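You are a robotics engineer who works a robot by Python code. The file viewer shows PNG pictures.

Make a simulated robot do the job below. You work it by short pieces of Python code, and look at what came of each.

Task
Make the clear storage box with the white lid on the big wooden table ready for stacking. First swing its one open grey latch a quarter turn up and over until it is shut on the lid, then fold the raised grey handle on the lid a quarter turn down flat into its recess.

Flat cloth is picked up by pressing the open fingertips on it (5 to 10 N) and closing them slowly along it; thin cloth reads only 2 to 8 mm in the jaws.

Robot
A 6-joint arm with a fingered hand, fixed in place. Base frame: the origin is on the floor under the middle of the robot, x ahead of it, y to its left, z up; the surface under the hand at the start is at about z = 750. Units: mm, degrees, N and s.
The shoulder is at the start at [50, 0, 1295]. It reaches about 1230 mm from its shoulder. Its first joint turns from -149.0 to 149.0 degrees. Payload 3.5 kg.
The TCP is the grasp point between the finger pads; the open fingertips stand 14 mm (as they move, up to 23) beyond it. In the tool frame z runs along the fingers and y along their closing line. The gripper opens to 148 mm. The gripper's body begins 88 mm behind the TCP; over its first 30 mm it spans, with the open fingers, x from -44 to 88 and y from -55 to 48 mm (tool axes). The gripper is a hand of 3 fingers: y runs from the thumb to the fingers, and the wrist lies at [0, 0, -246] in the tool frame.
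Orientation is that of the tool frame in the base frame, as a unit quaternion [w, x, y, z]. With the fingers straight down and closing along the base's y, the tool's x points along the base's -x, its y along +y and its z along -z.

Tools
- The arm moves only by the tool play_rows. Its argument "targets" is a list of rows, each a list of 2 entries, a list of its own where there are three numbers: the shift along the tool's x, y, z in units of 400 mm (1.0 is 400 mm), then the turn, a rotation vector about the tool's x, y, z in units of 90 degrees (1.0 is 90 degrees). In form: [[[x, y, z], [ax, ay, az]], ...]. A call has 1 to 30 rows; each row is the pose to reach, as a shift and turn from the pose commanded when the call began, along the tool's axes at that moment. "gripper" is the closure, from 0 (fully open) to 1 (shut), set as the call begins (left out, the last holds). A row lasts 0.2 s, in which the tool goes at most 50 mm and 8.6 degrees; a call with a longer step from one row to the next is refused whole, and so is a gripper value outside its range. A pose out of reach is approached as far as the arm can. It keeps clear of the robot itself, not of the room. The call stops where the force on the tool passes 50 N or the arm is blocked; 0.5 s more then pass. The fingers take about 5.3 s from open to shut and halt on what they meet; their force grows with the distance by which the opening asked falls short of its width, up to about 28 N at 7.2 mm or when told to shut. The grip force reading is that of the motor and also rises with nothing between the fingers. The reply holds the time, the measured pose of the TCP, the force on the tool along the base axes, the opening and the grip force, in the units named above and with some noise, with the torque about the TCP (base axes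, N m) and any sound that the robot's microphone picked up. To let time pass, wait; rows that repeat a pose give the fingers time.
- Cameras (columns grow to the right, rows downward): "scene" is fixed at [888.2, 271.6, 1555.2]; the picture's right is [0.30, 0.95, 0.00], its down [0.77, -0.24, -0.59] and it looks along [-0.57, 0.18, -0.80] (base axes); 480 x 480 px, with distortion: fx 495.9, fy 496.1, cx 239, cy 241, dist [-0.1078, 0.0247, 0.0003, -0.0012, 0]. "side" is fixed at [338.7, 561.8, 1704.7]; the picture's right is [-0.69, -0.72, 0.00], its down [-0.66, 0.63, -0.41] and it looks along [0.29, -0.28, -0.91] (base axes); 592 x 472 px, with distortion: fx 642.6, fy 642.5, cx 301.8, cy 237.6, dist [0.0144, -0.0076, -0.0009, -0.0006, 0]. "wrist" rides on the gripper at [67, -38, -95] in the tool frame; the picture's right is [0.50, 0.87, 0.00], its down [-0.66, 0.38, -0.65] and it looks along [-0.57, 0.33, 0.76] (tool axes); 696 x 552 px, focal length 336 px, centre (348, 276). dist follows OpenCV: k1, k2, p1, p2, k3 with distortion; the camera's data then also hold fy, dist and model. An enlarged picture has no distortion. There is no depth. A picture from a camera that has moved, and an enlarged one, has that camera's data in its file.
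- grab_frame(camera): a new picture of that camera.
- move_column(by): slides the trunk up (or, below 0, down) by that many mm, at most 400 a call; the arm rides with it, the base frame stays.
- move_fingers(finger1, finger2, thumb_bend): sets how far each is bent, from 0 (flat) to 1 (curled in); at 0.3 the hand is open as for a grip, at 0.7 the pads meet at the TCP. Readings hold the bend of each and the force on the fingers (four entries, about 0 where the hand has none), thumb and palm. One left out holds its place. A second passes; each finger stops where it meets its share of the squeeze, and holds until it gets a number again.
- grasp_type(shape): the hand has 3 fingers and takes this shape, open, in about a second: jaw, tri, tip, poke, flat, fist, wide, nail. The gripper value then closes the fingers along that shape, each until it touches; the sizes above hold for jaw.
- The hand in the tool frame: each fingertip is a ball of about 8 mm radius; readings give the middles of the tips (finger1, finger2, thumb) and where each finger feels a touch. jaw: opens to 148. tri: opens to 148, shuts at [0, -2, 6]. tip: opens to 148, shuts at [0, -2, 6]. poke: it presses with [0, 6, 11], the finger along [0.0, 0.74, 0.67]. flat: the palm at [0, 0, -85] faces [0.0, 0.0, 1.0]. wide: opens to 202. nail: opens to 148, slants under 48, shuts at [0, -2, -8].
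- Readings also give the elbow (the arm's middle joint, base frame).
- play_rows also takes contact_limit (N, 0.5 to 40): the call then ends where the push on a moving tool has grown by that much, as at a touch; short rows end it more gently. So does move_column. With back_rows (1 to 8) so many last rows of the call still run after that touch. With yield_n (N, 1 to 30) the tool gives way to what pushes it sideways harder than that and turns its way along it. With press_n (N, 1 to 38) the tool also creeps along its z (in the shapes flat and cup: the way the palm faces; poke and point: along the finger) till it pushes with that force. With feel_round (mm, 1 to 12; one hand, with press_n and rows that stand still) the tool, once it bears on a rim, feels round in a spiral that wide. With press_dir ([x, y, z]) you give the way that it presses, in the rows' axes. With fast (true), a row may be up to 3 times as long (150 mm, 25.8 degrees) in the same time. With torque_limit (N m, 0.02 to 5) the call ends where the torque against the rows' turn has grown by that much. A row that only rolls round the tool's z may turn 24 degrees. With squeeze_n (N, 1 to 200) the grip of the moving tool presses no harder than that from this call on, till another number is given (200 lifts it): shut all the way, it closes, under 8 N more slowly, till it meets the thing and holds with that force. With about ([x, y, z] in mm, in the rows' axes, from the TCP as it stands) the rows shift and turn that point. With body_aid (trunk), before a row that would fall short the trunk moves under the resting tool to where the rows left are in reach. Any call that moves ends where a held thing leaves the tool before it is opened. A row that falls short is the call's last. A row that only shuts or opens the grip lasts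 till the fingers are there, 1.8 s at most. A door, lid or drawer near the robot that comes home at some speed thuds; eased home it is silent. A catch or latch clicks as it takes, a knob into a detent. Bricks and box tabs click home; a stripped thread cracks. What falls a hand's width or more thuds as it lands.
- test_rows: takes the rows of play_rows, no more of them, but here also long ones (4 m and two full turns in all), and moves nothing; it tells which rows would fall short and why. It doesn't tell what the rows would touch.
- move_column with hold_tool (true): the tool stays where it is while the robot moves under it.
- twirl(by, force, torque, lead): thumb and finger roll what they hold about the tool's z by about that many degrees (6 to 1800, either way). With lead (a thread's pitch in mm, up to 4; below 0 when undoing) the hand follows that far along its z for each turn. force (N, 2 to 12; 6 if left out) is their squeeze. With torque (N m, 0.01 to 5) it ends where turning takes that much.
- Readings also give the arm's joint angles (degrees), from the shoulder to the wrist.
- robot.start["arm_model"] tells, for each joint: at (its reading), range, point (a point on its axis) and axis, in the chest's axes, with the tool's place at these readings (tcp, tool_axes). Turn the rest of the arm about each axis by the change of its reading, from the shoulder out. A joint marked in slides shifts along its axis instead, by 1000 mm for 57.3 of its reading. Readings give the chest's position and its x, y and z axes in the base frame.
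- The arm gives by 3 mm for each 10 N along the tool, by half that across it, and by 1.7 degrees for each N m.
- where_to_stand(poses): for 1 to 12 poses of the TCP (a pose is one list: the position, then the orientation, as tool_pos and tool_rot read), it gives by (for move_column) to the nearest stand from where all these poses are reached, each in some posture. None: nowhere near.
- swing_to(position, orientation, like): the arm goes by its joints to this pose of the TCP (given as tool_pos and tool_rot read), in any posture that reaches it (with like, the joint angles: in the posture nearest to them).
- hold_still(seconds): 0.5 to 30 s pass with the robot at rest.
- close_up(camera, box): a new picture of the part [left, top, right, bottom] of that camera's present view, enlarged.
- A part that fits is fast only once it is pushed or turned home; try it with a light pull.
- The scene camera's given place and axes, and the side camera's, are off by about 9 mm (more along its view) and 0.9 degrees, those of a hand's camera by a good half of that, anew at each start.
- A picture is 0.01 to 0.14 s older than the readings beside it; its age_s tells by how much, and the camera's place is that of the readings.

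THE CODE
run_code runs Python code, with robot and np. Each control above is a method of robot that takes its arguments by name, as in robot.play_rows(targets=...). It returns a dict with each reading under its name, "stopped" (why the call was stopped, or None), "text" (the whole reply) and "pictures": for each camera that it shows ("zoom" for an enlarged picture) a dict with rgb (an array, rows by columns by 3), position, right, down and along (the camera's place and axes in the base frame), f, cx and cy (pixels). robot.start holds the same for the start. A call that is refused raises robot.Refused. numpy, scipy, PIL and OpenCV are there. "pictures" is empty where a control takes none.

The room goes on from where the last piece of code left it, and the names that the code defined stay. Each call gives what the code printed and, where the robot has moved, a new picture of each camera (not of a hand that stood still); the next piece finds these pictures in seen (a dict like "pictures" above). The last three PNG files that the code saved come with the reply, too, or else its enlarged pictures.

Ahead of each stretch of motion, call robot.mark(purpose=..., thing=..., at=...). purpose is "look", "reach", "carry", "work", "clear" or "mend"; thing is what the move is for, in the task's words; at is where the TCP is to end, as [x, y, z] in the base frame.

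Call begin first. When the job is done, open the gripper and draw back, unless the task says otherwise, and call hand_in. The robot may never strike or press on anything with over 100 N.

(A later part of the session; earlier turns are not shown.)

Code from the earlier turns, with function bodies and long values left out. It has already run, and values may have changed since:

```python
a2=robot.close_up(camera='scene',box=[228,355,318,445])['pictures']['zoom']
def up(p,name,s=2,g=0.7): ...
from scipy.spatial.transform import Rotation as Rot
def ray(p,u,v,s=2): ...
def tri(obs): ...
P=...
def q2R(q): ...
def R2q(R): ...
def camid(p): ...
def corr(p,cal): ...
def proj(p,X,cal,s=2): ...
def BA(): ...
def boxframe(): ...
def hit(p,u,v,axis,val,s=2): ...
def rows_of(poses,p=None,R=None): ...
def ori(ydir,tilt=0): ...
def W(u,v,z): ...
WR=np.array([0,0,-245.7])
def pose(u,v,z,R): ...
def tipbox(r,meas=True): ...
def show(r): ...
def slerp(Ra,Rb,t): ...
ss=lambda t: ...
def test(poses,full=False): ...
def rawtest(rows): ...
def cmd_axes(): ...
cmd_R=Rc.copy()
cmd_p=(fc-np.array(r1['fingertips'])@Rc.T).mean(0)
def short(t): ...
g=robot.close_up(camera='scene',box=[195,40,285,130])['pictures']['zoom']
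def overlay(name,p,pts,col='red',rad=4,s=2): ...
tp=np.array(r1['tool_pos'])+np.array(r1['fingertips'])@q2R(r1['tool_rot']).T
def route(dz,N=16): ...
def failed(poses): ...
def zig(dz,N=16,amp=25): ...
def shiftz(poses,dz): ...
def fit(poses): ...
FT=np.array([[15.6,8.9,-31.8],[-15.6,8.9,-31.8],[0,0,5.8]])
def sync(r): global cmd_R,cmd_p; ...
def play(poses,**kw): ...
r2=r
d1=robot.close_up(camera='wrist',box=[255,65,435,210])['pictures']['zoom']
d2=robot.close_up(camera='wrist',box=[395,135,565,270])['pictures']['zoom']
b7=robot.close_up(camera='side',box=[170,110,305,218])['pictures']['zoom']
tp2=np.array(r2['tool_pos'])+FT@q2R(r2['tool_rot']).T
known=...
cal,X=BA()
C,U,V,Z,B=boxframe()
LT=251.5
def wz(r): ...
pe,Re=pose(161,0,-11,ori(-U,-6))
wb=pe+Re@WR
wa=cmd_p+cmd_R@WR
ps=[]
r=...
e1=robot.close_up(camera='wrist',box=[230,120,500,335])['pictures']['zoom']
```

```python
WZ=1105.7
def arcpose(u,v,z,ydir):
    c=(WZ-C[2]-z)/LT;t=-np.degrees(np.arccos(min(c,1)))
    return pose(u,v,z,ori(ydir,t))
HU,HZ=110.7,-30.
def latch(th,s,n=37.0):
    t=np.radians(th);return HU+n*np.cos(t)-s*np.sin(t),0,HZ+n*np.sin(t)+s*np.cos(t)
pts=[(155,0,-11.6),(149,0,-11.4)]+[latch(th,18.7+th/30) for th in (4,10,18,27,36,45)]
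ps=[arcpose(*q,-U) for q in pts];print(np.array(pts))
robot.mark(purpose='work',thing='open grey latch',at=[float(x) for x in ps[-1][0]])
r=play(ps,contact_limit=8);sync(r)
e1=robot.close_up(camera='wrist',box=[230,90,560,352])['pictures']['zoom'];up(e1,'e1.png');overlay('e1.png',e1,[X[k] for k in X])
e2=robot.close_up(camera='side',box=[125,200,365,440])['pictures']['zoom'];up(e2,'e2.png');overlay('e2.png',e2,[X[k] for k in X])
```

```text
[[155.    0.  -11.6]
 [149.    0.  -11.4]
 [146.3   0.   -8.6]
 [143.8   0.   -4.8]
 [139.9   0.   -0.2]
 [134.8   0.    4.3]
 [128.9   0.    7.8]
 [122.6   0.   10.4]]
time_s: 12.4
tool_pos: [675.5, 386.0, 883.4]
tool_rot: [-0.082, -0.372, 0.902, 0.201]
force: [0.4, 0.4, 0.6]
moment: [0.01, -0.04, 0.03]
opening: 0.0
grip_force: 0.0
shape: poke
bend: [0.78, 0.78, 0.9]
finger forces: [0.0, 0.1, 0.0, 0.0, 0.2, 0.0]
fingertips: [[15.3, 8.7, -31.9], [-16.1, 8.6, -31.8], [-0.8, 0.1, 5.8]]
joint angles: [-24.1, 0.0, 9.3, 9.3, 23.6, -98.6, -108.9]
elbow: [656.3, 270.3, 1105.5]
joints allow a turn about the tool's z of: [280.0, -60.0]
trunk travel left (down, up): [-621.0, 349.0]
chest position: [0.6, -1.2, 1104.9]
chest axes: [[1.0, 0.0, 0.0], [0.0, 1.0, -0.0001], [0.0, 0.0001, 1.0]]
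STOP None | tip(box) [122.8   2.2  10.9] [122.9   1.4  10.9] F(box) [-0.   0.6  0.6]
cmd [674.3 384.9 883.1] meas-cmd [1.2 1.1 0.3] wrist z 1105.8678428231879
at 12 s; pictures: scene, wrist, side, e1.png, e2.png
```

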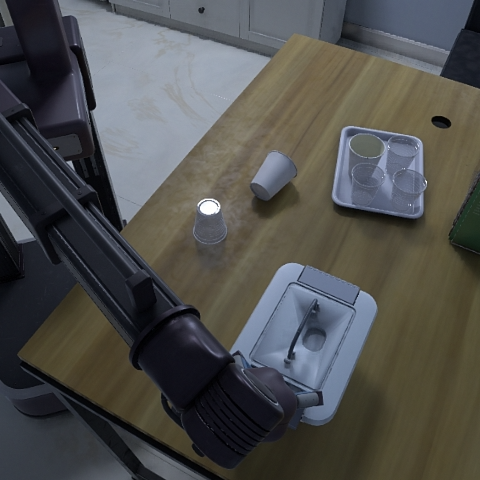

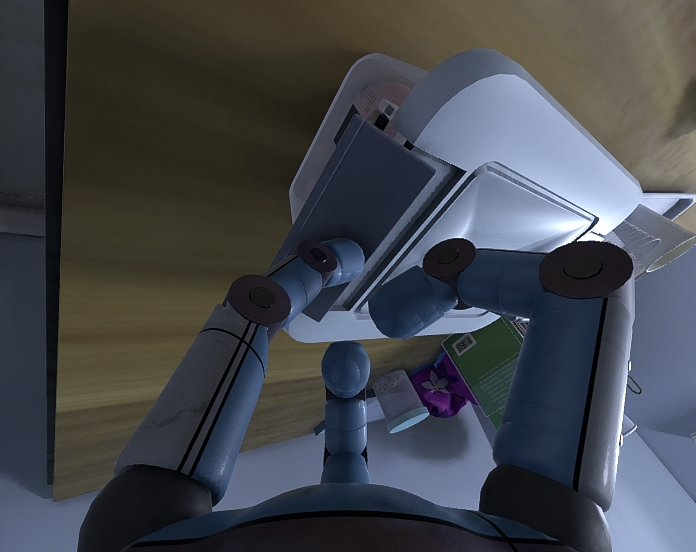

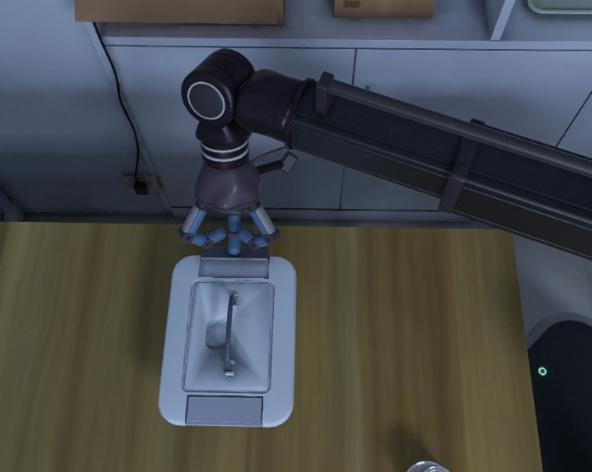

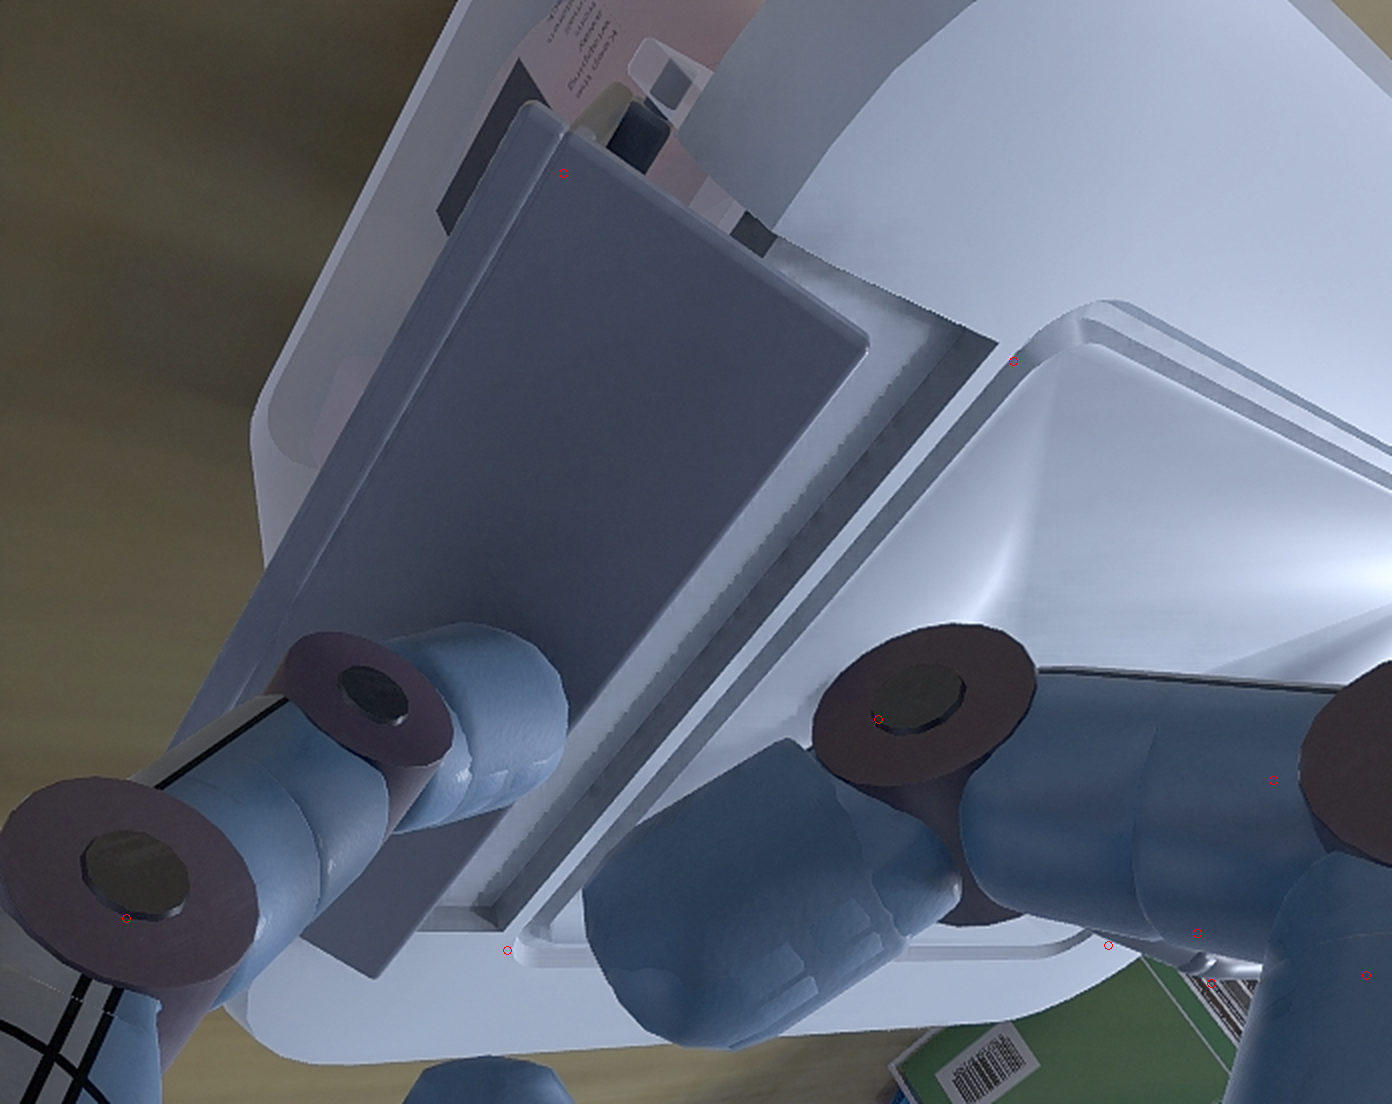

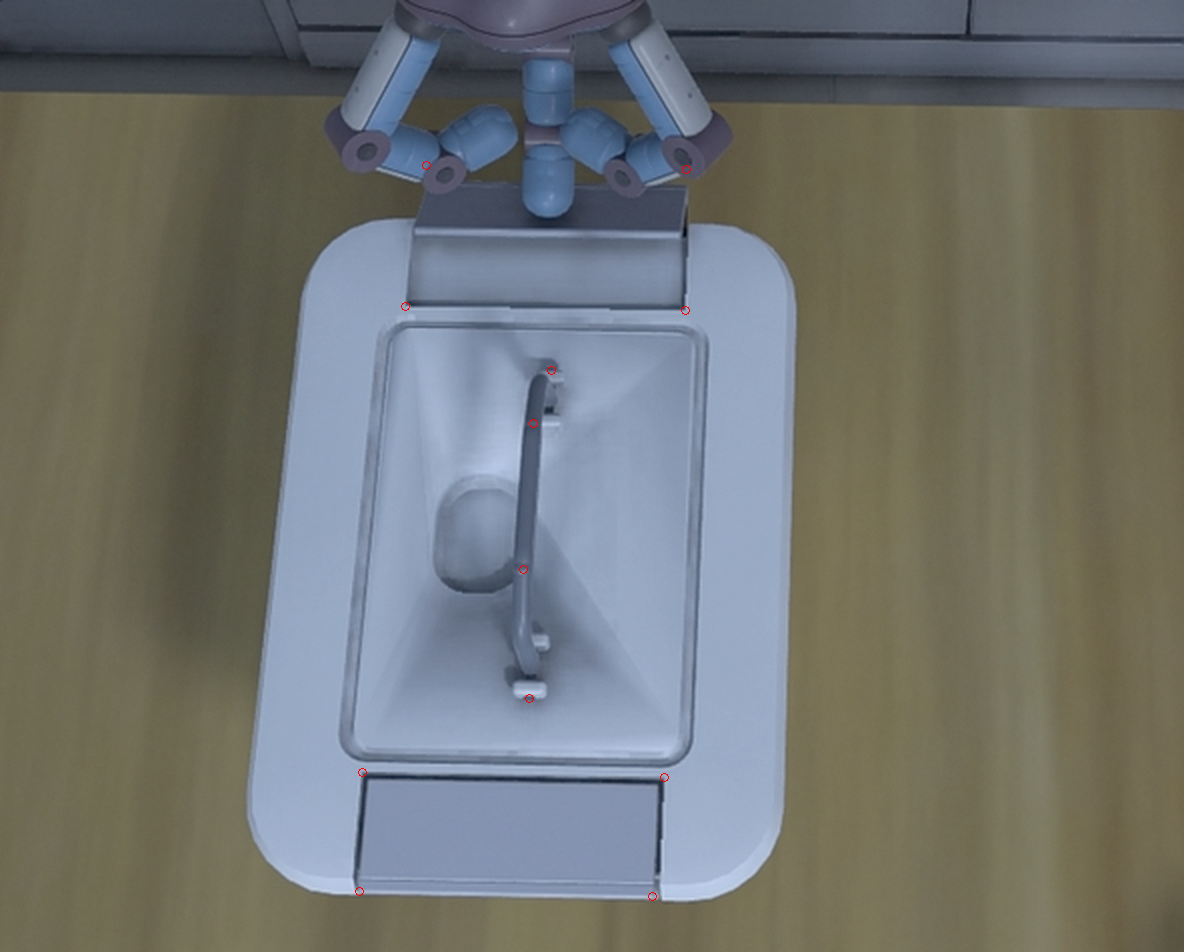

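```python
pts=[latch(54,20.5),latch(63,20.7),latch(72,20.5),latch(80,20,36.7),latch(86,19.5,36.3),latch(90,19,35.6)]
ps=[arcpose(*q,-U) for q in pts];print(np.array(pts))
robot.mark(purpose='work',thing='open grey latch',at=[float(x) for x in ps[-1][0]])
r=play(ps,contact_limit=14);sync(r)
e1=robot.close_up(camera='wrist',box=[160,60,530,352])['pictures']['zoom'];up(e1,'e1.png');overlay('e1.png',e1,[X['On'],X['Of'],W(119.4,-47.5,-1.3),W(83.8,-47.5,-1)])
e2=robot.close_up(camera='side',box=[125,200,365,440])['pictures']['zoom'];up(e2,'e2.png');overlay('e2.png',e2,[X[k] for k in X])
```

```text
[[115.9   0.   12. ]
 [109.1   0.   12.4]
 [102.6   0.   11.5]
 [ 97.4   0.    9.6]
 [ 93.8   0.    7.6]
 [ 91.7   0.    5.6]]
time_s: 14.5
tool_pos: [652.3, 409.0, 878.5]
tool_rot: [-0.075, -0.373, 0.907, 0.178]
force: [0.7, -0.5, 0.0]
moment: [-0.04, -0.05, -0.04]
opening: 0.0
grip_force: 0.1
shape: poke
bend: [0.78, 0.78, 0.91]
finger forces: [0.0, 0.0, 0.1, 0.1, 0.9, 0.0]
fingertips: [[15.3, 8.7, -31.9], [-16.1, 8.6, -31.8], [1.0, 1.2, 6.3]]
touch: [-, -, [-0.3, 2.1, 15.2]]
joint angles: [-27.1, 0.0, 8.9, 8.9, 21.3, -96.8, -106.4]
elbow: [630.7, 297.8, 1104.3]
joints allow a turn about the tool's z of: [270.0, -60.0]
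trunk travel left (down, up): [-621.0, 349.0]
chest position: [0.5, -1.3, 1105.3]
chest axes: [[1.0, -0.0001, 0.0001], [0.0001, 1.0, 0.0], [-0.0001, 0.0, 1.0]]
heard: click
STOP None | tip(box) [89.2  0.2  5.9] [90.5  1.2  5.9] F(box) [0.8 0.1 0. ]
cmd [652.8 407.7 878.2] meas-cmd [-0.5  1.3  0.3] wrist z 1105.7245961858584
at 15 s; pictures: scene, wrist, side, e1.png, e2.png
```

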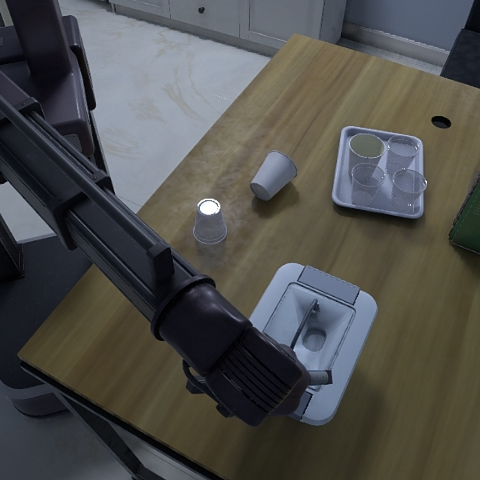

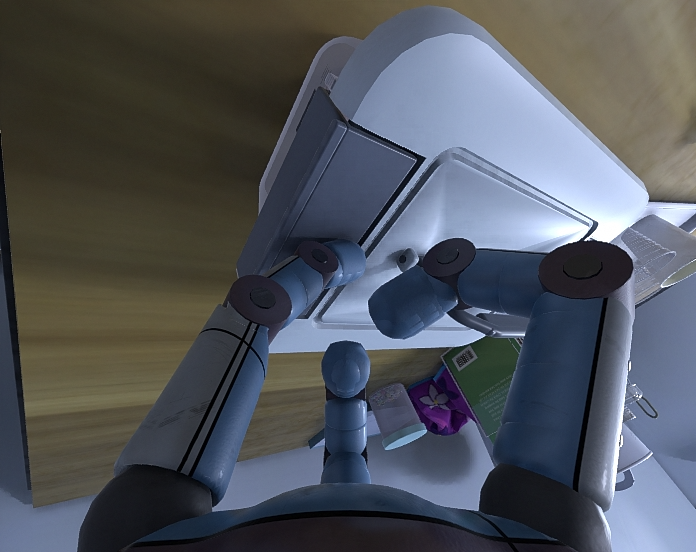

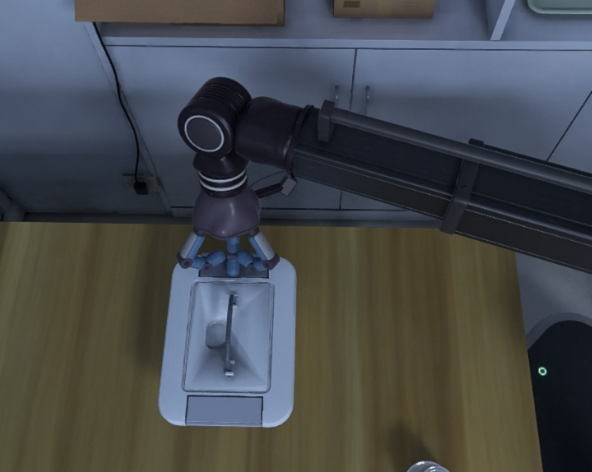

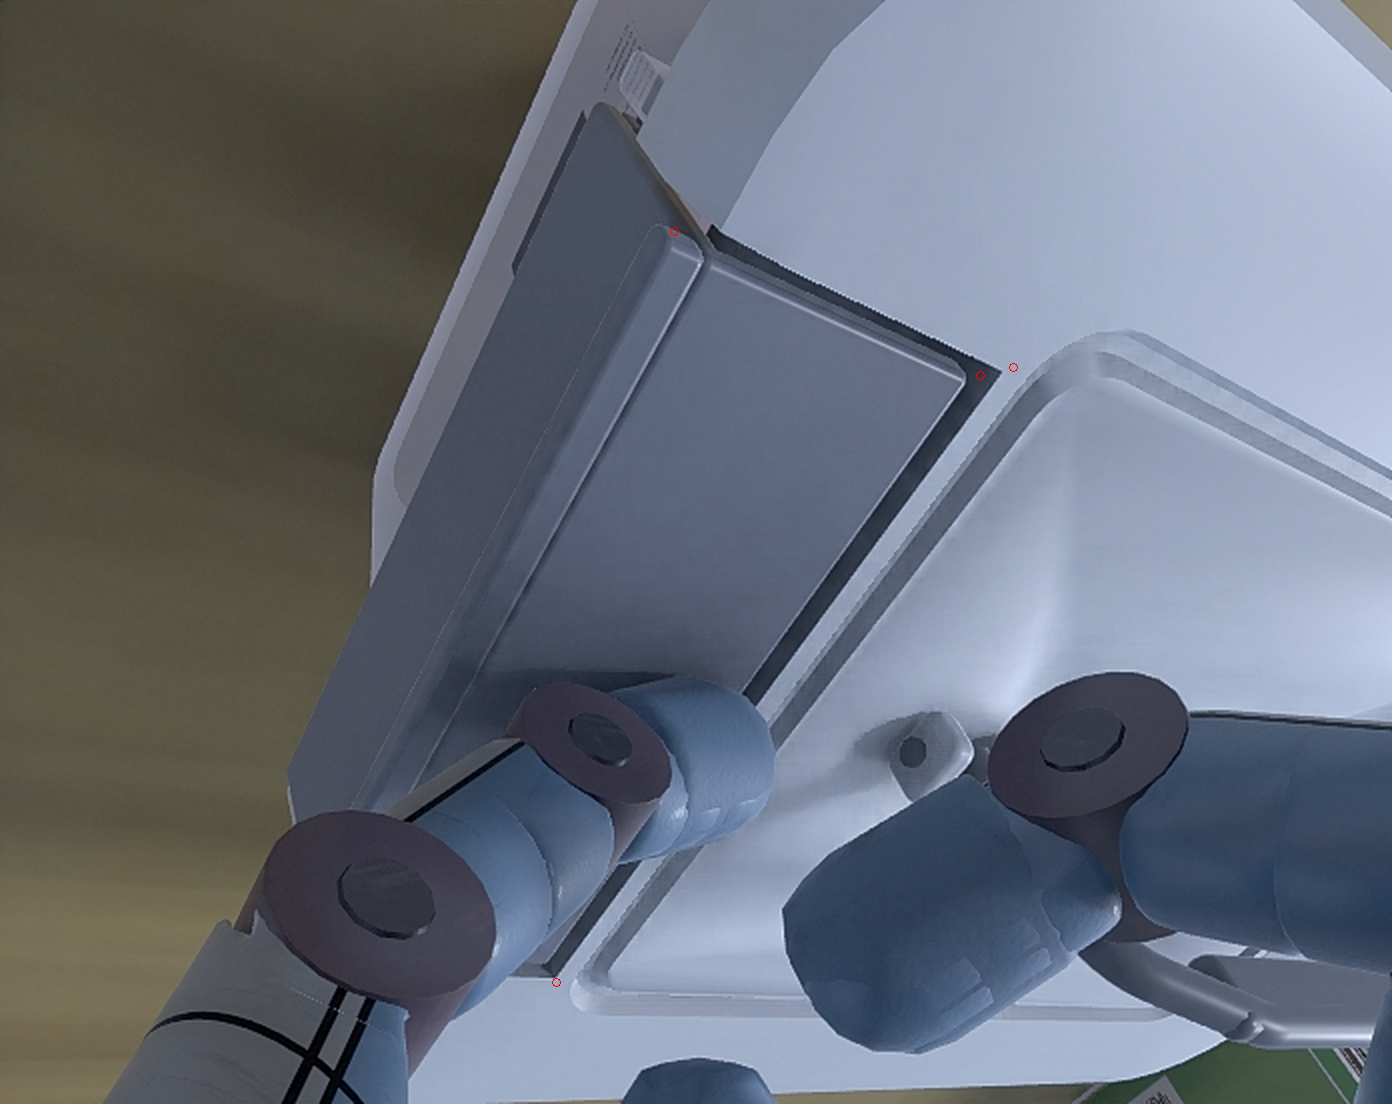

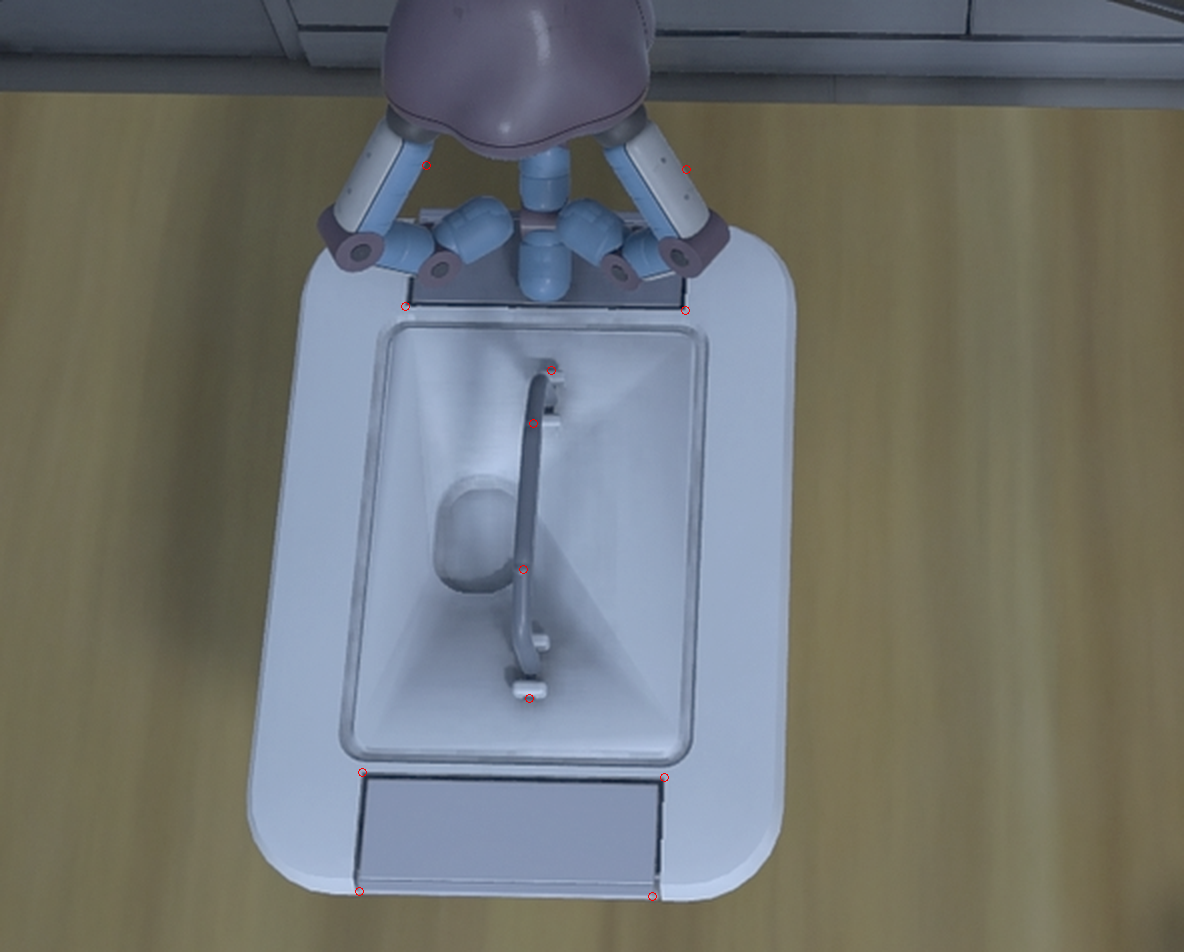

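```python
WZ+=23
N=13;wgt=np.array([.45,.85]+[1]*(N-4)+[.85,.45]);ts=np.cumsum(wgt)/wgt.sum()
K=np.array([[91.5,0],[75,-32],[5,-46],[0,-26]])
ps=[];pts=[]
for t in ts:
    q=(1-t)**3*K[0]+3*t*(1-t)**2*K[1]+3*t*t*(1-t)*K[2]+t**3*K[3]
    yd=Rot.from_euler('z',-90*t,degrees=True).apply(-U)
    z=28.7+(39-28.7)*ss(t/0.45);pts.append((*q,z));ps.append(arcpose(*q,z,yd))
print(np.array(pts),max(np.degrees(Rot.from_matrix(ps[i][1].T@ps[i+1][1]).magnitude()) for i in range(N-1)))
hp=np.array([[u,-4,41.5] for u in np.linspace(-50,50,21)]+[[50,-4,z] for z in range(0,42,5)])
hand=np.array([[0,0,5.8],[0,-15,-9],[0,-32,-35],[31,18,-18],[-31,18,-18],[55,32,-33],[-55,32,-33],[16,9,-32],[-16,9,-32]])
print('clear',[round(float(np.linalg.norm(((p+hand@R.T-C)@B)[:,None]-hp,axis=2).min()-14)) for p,R in ps])
robot.mark(purpose='reach',thing='raised grey handle',at=[float(x) for x in ps[-1][0]])
r=robot.move_column(by=23);show(r)
cmd_p=cmd_p+[0,0,23]
f=rawtest([[[0,0,0],[0,0,0]]])[1];cp=(f-np.array(r['fingertips'])@cmd_R.T).mean(0);print(cp-cmd_p)
if np.linalg.norm(cp-cmd_p)>0.9: sync(r)
r=play(ps);sync(r)
e1=robot.close_up(camera='wrist',box=[160,60,530,352])['pictures']['zoom'];up(e1,'e1.png');overlay('e1.png',e1,[X[k] for k in X])
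e2=robot.close_up(camera='scene',box=[210,250,400,440])['pictures']['zoom'];up(e2,'e2.png');overlay('e2.png',e2,[X[k] for k in X])
```

```text
[[ 89.3  -3.6  28.9]
 [ 84.1 -10.1  30.3]
 [ 76.3 -16.8  32.9]
 [ 67.2 -22.6  35.8]
 [ 57.1 -27.4  38.2]
 [ 46.7 -31.1  39. ]
 [ 36.3 -33.6  39. ]
 [ 26.3 -35.   39. ]
 [ 17.3 -35.2  39. ]
 [  9.7 -34.   39. ]
 [  4.  -31.5  39. ]
 [  0.9 -28.2  39. ]
 [  0.  -26.   39. ]] 7.910038584801359
clear [25, 21, 15, 11, 10, 13, 14, 15, 16, 16, 14, 10, 8]
time_s: 15.4
tool_pos: [653.3, 409.4, 902.5]
tool_rot: [-0.075, -0.373, 0.907, 0.178]
force: [-0.7, -0.2, -0.5]
moment: [0.0, 0.02, -0.02]
opening: 0.0
grip_force: 0.1
shape: poke
bend: [0.78, 0.78, 0.89]
finger forces: [0.0, 0.0, 0.0, 0.0, 0.0, 0.0]
fingertips: [[15.3, 8.7, -31.9], [-16.1, 8.6, -31.8], [-0.9, -0.5, 5.4]]
joint angles: [-27.1, 0.0, 8.9, 8.9, 21.3, -96.8, -106.4]
elbow: [631.9, 299.0, 1131.0]
trunk travel left (down, up): [-644.0, 326.0]
chest position: [-0.0, 1.4, 1129.9]
chest axes: [[1.0, 0.0, 0.0], [0.0, 1.0, -0.0001], [0.0, 0.0001, 1.0]]
STOP None | tip(box) [91.5  3.1 30.1] [90.9  2.2 29.9] F(box) [-0.4 -0.6 -0.5]
[-0.7 -0.3  0.7]
cmd [652.1 407.5 901.7] meas-cmd [1.2 1.9 0.8] wrist z 1129.2163338842654
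time_s: 18.6
tool_pos: [567.4, 452.9, 911.1]
tool_rot: [0.091, 0.373, 0.897, 0.221]
force: [0.6, -0.6, -0.2]
moment: [0.05, 0.02, -0.02]
opening: 0.0
grip_force: 0.1
shape: poke
bend: [0.78, 0.78, 0.89]
finger forces: [0.1, 0.1, 0.0, 0.1, 0.0, 0.0]
fingertips: [[15.3, 8.7, -31.9], [-16.1, 8.6, -31.8], [-0.9, -0.5, 5.4]]
joint angles: [-40.5, 0.0, 3.8, 3.8, 2.3, -62.5, -4.9]
elbow: [411.2, 307.4, 1127.3]
joints allow a turn about the tool's z of: [170.0, -160.0]
trunk travel left (down, up): [-644.0, 326.0]
chest position: [-0.0, 1.4, 1129.4]
chest axes: [[1.0, 0.0, 0.0], [0.0, 1.0, -0.0001], [0.0, 0.0001, 1.0]]
STOP None | tip(box) [  2.5 -25.8  38.8] [  1.6 -25.2  38.7] F(box) [ 0.8  0.  -0.2]
cmd [566.2 454.3 911.5] meas-cmd [ 1.2 -1.4 -0.4] wrist z 1128.8765336430088
at 19 s; pictures: scene, wrist, side, e1.png, e2.png
```

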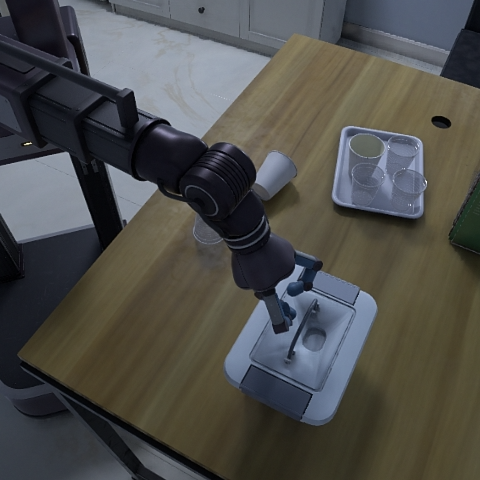

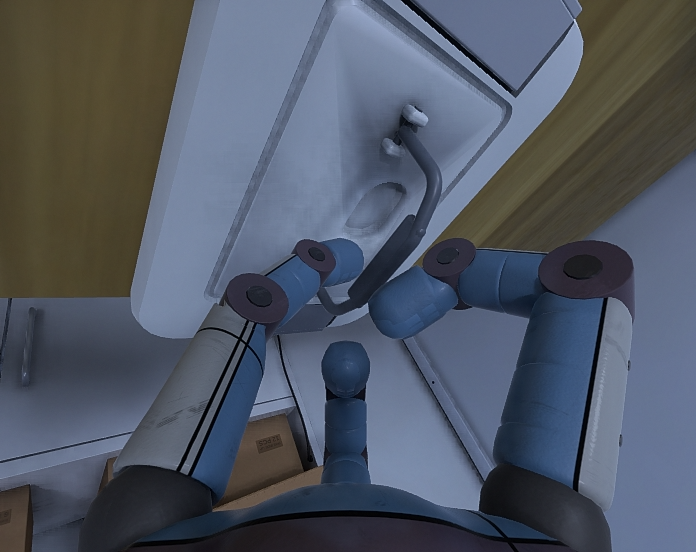

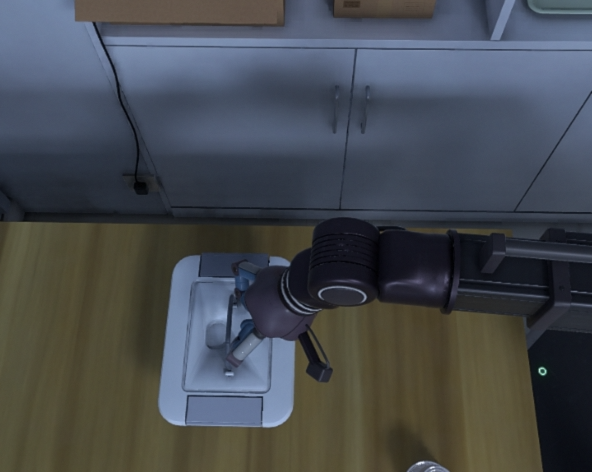

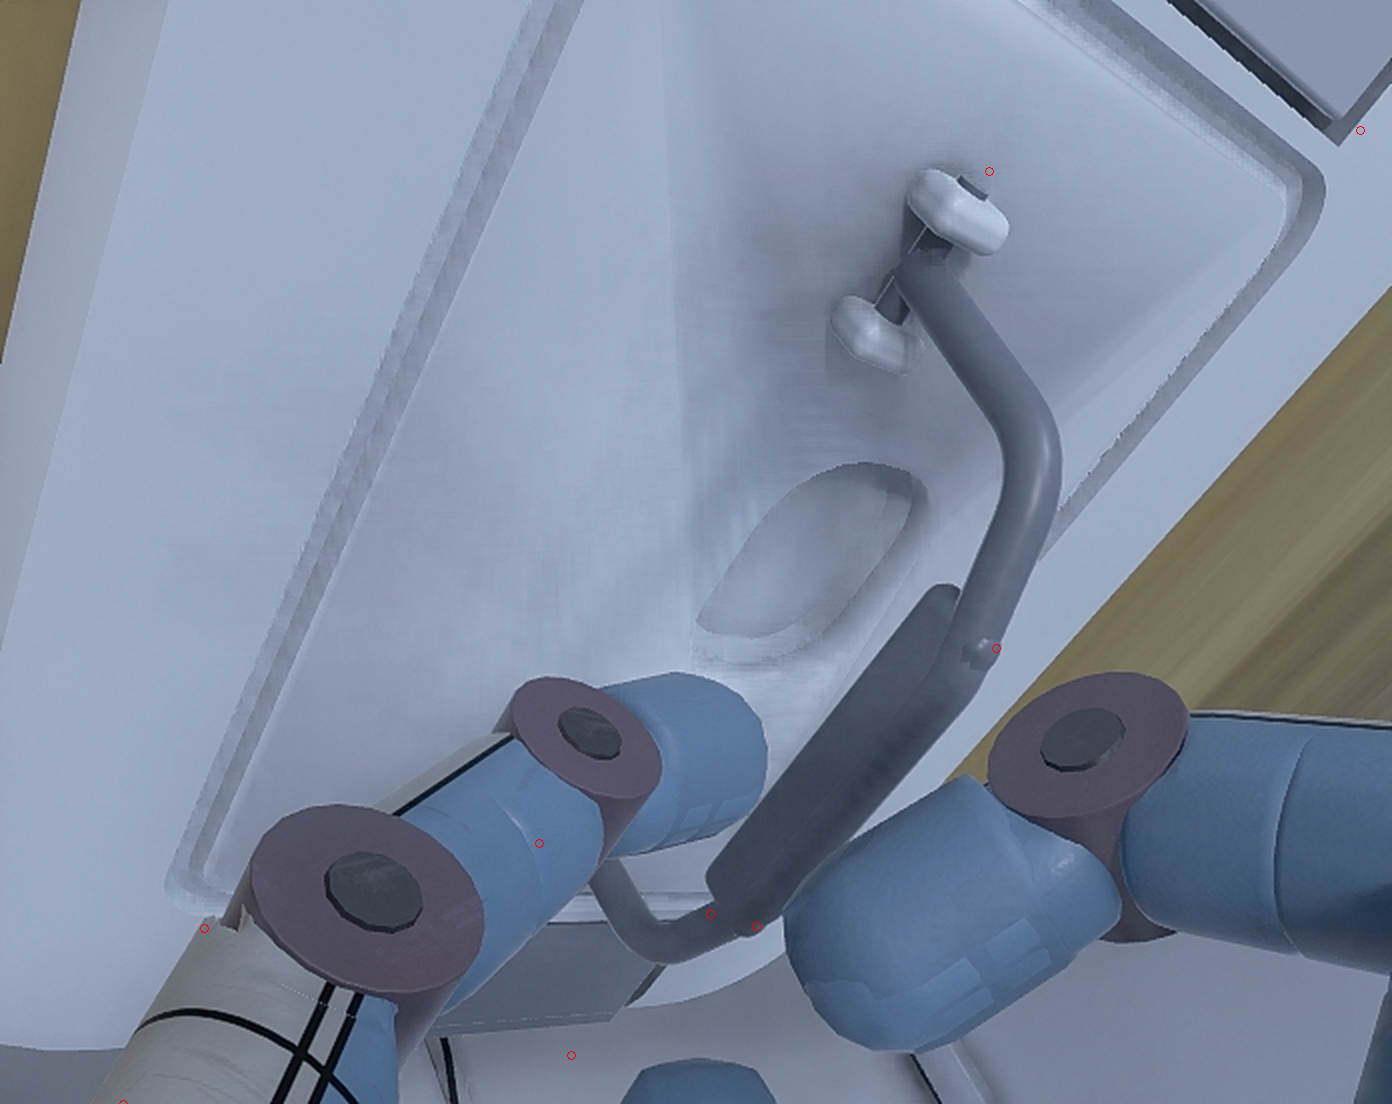

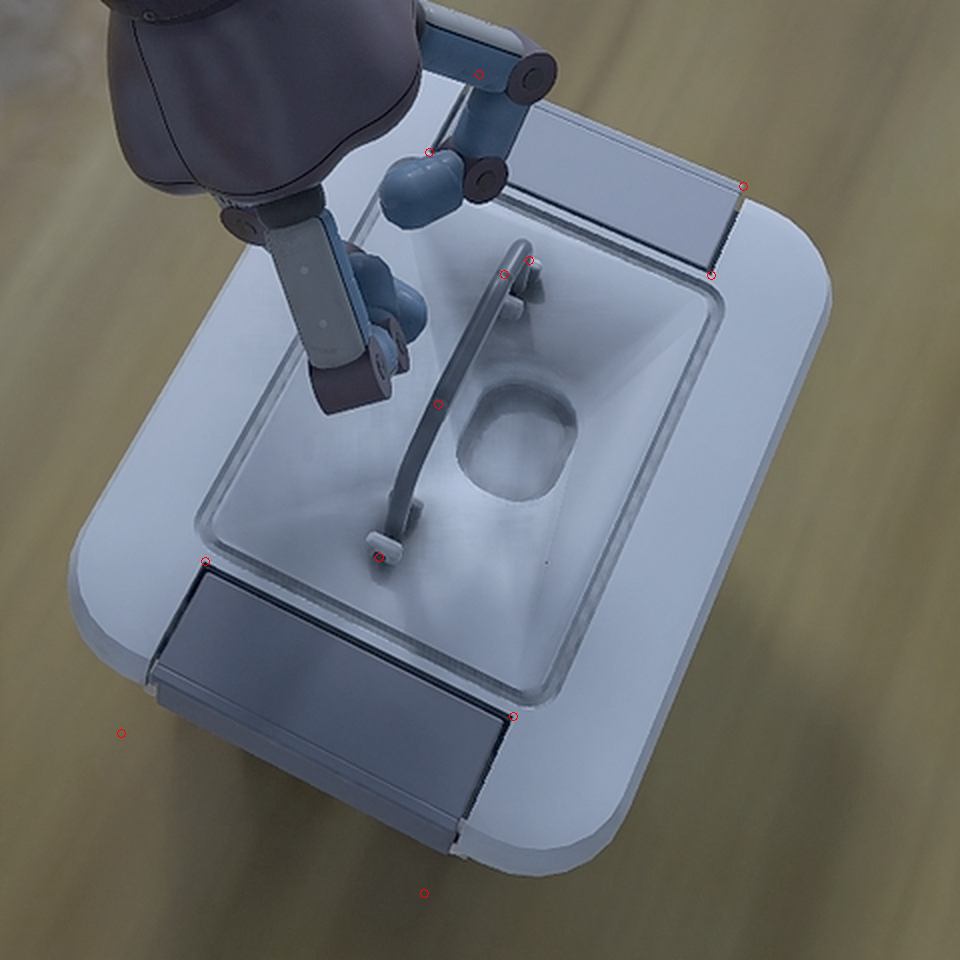

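```python
def hdl(ph,rho=36.,d=10.5):
    t=np.radians(ph);return 0,-4.1+rho*np.sin(t)-d*np.cos(t),3+rho*np.cos(t)+d*np.sin(t)
pts=[(0,-20,38.6)]+[hdl(a,35.6) for a in (0,10,20,30)]
ps=[arcpose(*q,V) for q in pts];print(np.array(pts))
robot.mark(purpose='work',thing='raised grey handle',at=[float(x) for x in ps[-1][0]])
r=play(ps,contact_limit=4);sync(r)
e1=robot.close_up(camera='wrist',box=[160,60,530,352])['pictures']['zoom'];up(e1,'e1.png')
e2=robot.close_up(camera='scene',box=[210,250,400,440])['pictures']['zoom'];up(e2,'e2.png');overlay('e2.png',e2,[X[k] for k in X])
```

```text
[[  0.  -20.   38.6]
 [  0.  -14.6  38.6]
 [  0.   -8.3  39.9]
 [  0.   -1.8  40. ]
 [  0.    4.6  39.1]]
time_s: 20.3
tool_pos: [585.5, 476.0, 912.3]
tool_rot: [0.091, 0.372, 0.897, 0.221]
force: [0.1, 0.1, -0.2]
moment: [-0.01, 0.0, -0.01]
opening: 0.0
grip_force: 0.0
shape: poke
bend: [0.78, 0.78, 0.89]
finger forces: [0.0, 0.0, 0.0, 0.0, 0.1, 0.1]
fingertips: [[15.3, 8.7, -31.9], [-16.1, 8.6, -31.8], [-0.9, -0.5, 5.4]]
joint angles: [-40.8, 0.0, 4.6, 4.6, 2.2, -62.4, -4.7]
elbow: [428.4, 327.4, 1128.6]
joints allow a turn about the tool's z of: [170.0, -160.0]
trunk travel left (down, up): [-644.0, 326.0]
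chest position: [-1.4, 0.2, 1128.1]
chest axes: [[1.0, 0.0, 0.0], [0.0, 1.0, -0.0001], [0.0, 0.0001, 1.0]]
STOP None | tip(box) [-1.1  3.3 40. ] [-2.   3.9 39.9] F(box) [-0.   0.1 -0.2]
cmd [587.4 475.  911.3] meas-cmd [-1.9  1.   1. ] wrist z 1128.5589394522567
at 20 s; pictures: scene, wrist, side, e1.png, e2.png
```

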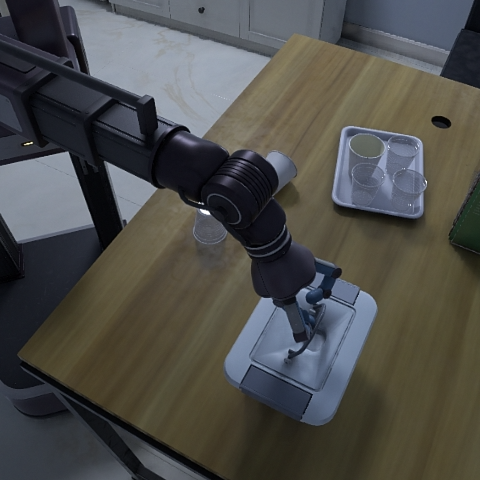

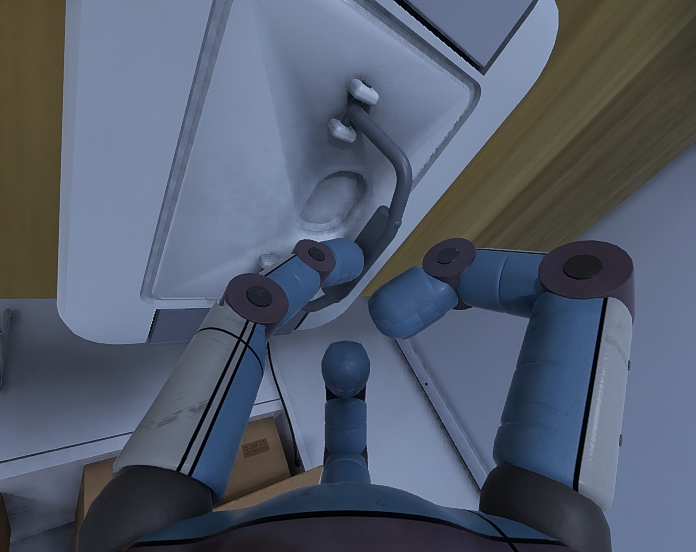

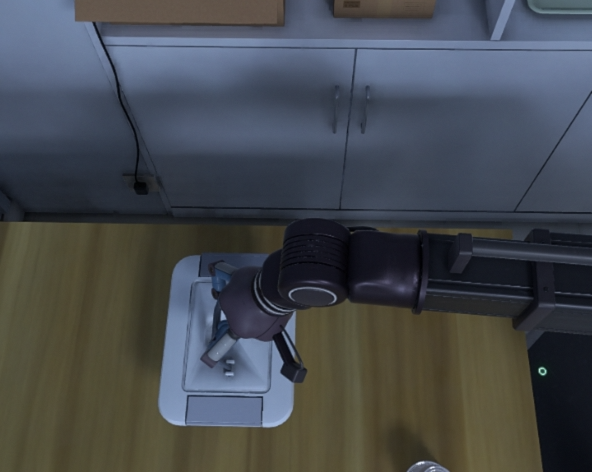

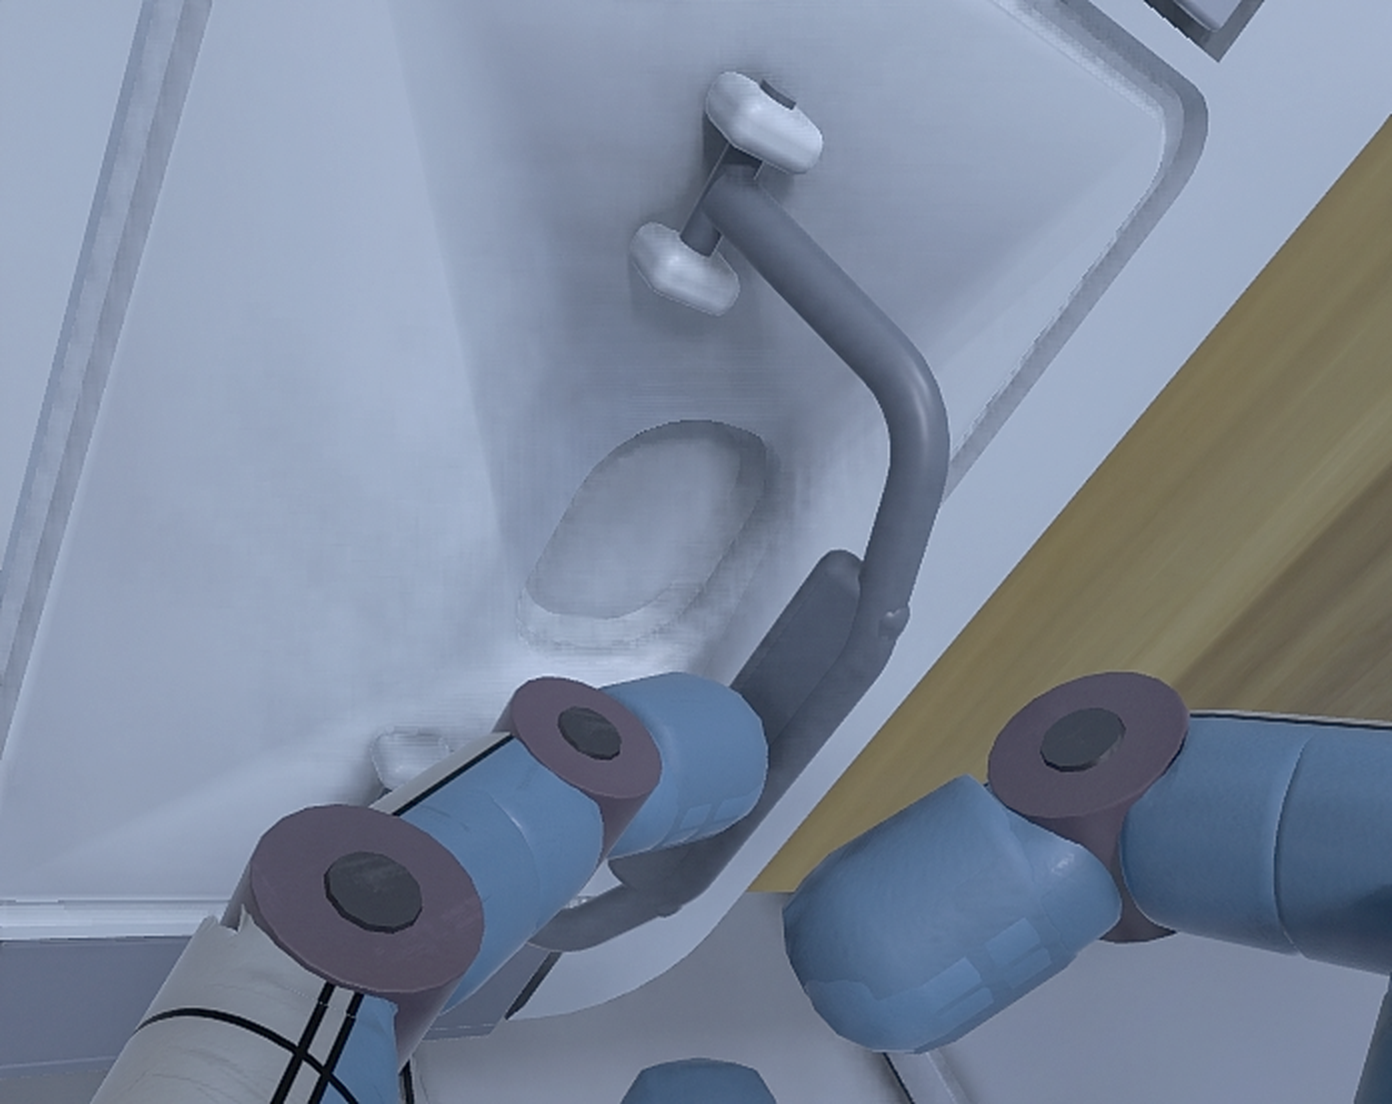

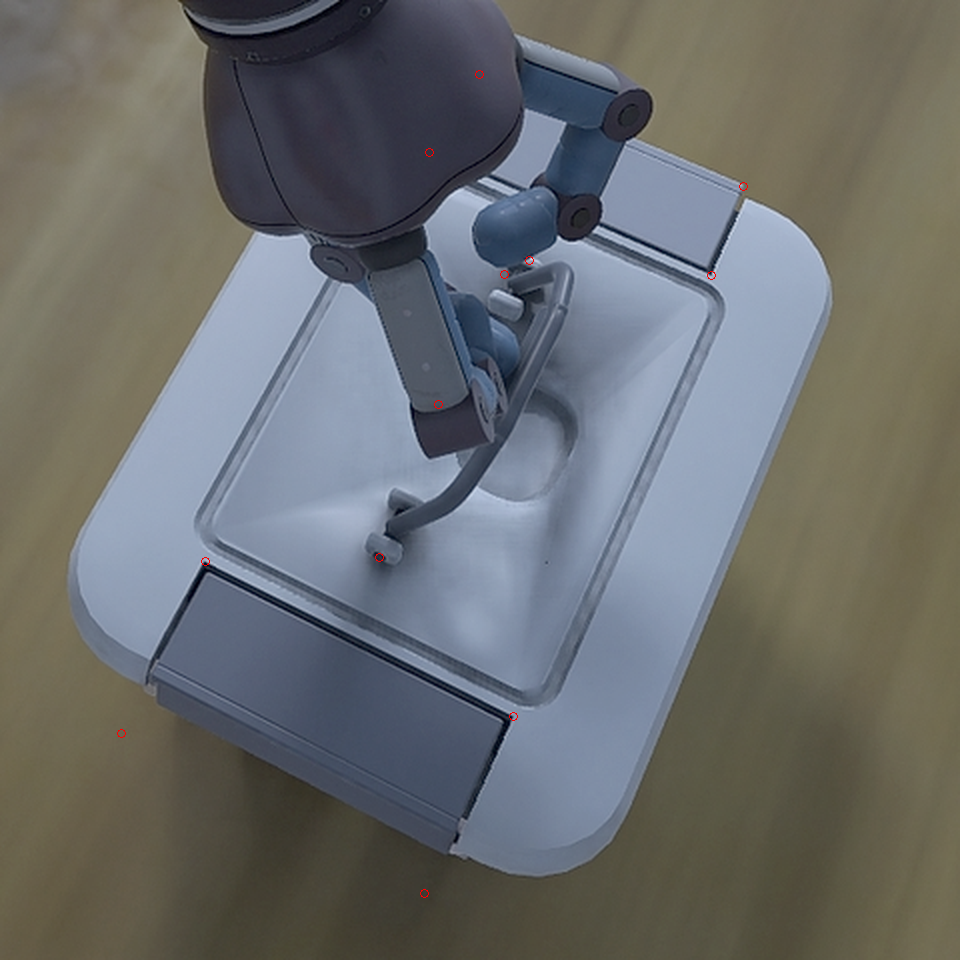

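```python
pts=[hdl(a,36.5,d) for a,d in ((40,10.5),(50,10.5),(60,10.4),(69,10.2),(77,10),(84,9.7),(88,9.4),(90,9.0))]
ps=[arcpose(*q,V) for q in pts];print(np.array(pts))
robot.mark(purpose='work',thing='raised grey handle',at=[float(x) for x in ps[-1][0]])
r=play(ps,contact_limit=5);sync(r)
def bumps(a):
    t=np.radians(a);return [W(s_*24.5,-4.1+41.5*np.sin(t),3+41.5*np.cos(t)) for s_ in (-1,1)]
e1=robot.close_up(camera='wrist',box=[200,60,530,322])['pictures']['zoom'];up(e1,'e1.png');overlay('e1.png',e1,[X['pinC'],X['Cf'],X['Cn']]+bumps(90));overlay('e1.png',e1,bumps(80),'lime')
e2=robot.close_up(camera='scene',box=[210,250,400,440])['pictures']['zoom'];up(e2,'e2.png');overlay('e2.png',e2,[X[k] for k in ('On','Of','Cn','Cf')]+bumps(90))
```

```text
[[ 0.  11.3 37.7]
 [ 0.  17.1 34.5]
 [ 0.  22.3 30.3]
 [ 0.  26.3 25.6]
 [ 0.  29.2 21. ]
 [ 0.  31.2 16.5]
 [ 0.  32.  13.7]
 [ 0.  32.4 12. ]]
time_s: 22.6
tool_pos: [607.9, 496.5, 886.4]
tool_rot: [0.026, 0.382, 0.922, 0.06]
force: [0.1, 0.6, 1.6]
moment: [0.03, -0.05, -0.01]
opening: 0.0
grip_force: 0.1
shape: poke
bend: [0.78, 0.78, 0.89]
finger forces: [0.0, 0.0, 0.0, 0.0, 1.9, 0.0]
fingertips: [[15.3, 8.7, -31.9], [-16.1, 8.6, -31.8], [0.1, 0.6, 5.8]]
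touch: [-, -, [0.4, 1.2, 15.0]]
joint angles: [-41.5, 0.0, 7.9, 7.9, 0.4, -82.6, -3.5]
elbow: [509.6, 406.2, 1128.3]
joints allow a turn about the tool's z of: [170.0, -160.0]
trunk travel left (down, up): [-644.0, 326.0]
chest position: [-1.4, -0.0, 1128.6]
chest axes: [[1.0, 0.0, 0.0001], [0.0, 1.0, 0.0], [-0.0001, 0.0, 1.0]]
STOP None | tip(box) [-0.7 32.9 13.5] [-0.6 32.3 13.4] F(box) [-0.4  0.5  1.6]
cmd [608.4 495.7 885.3] meas-cmd [-0.5  0.8  1.1] wrist z 1129.0225223604484
at 23 s; pictures: scene, wrist, side, e1.png, e2.png
```

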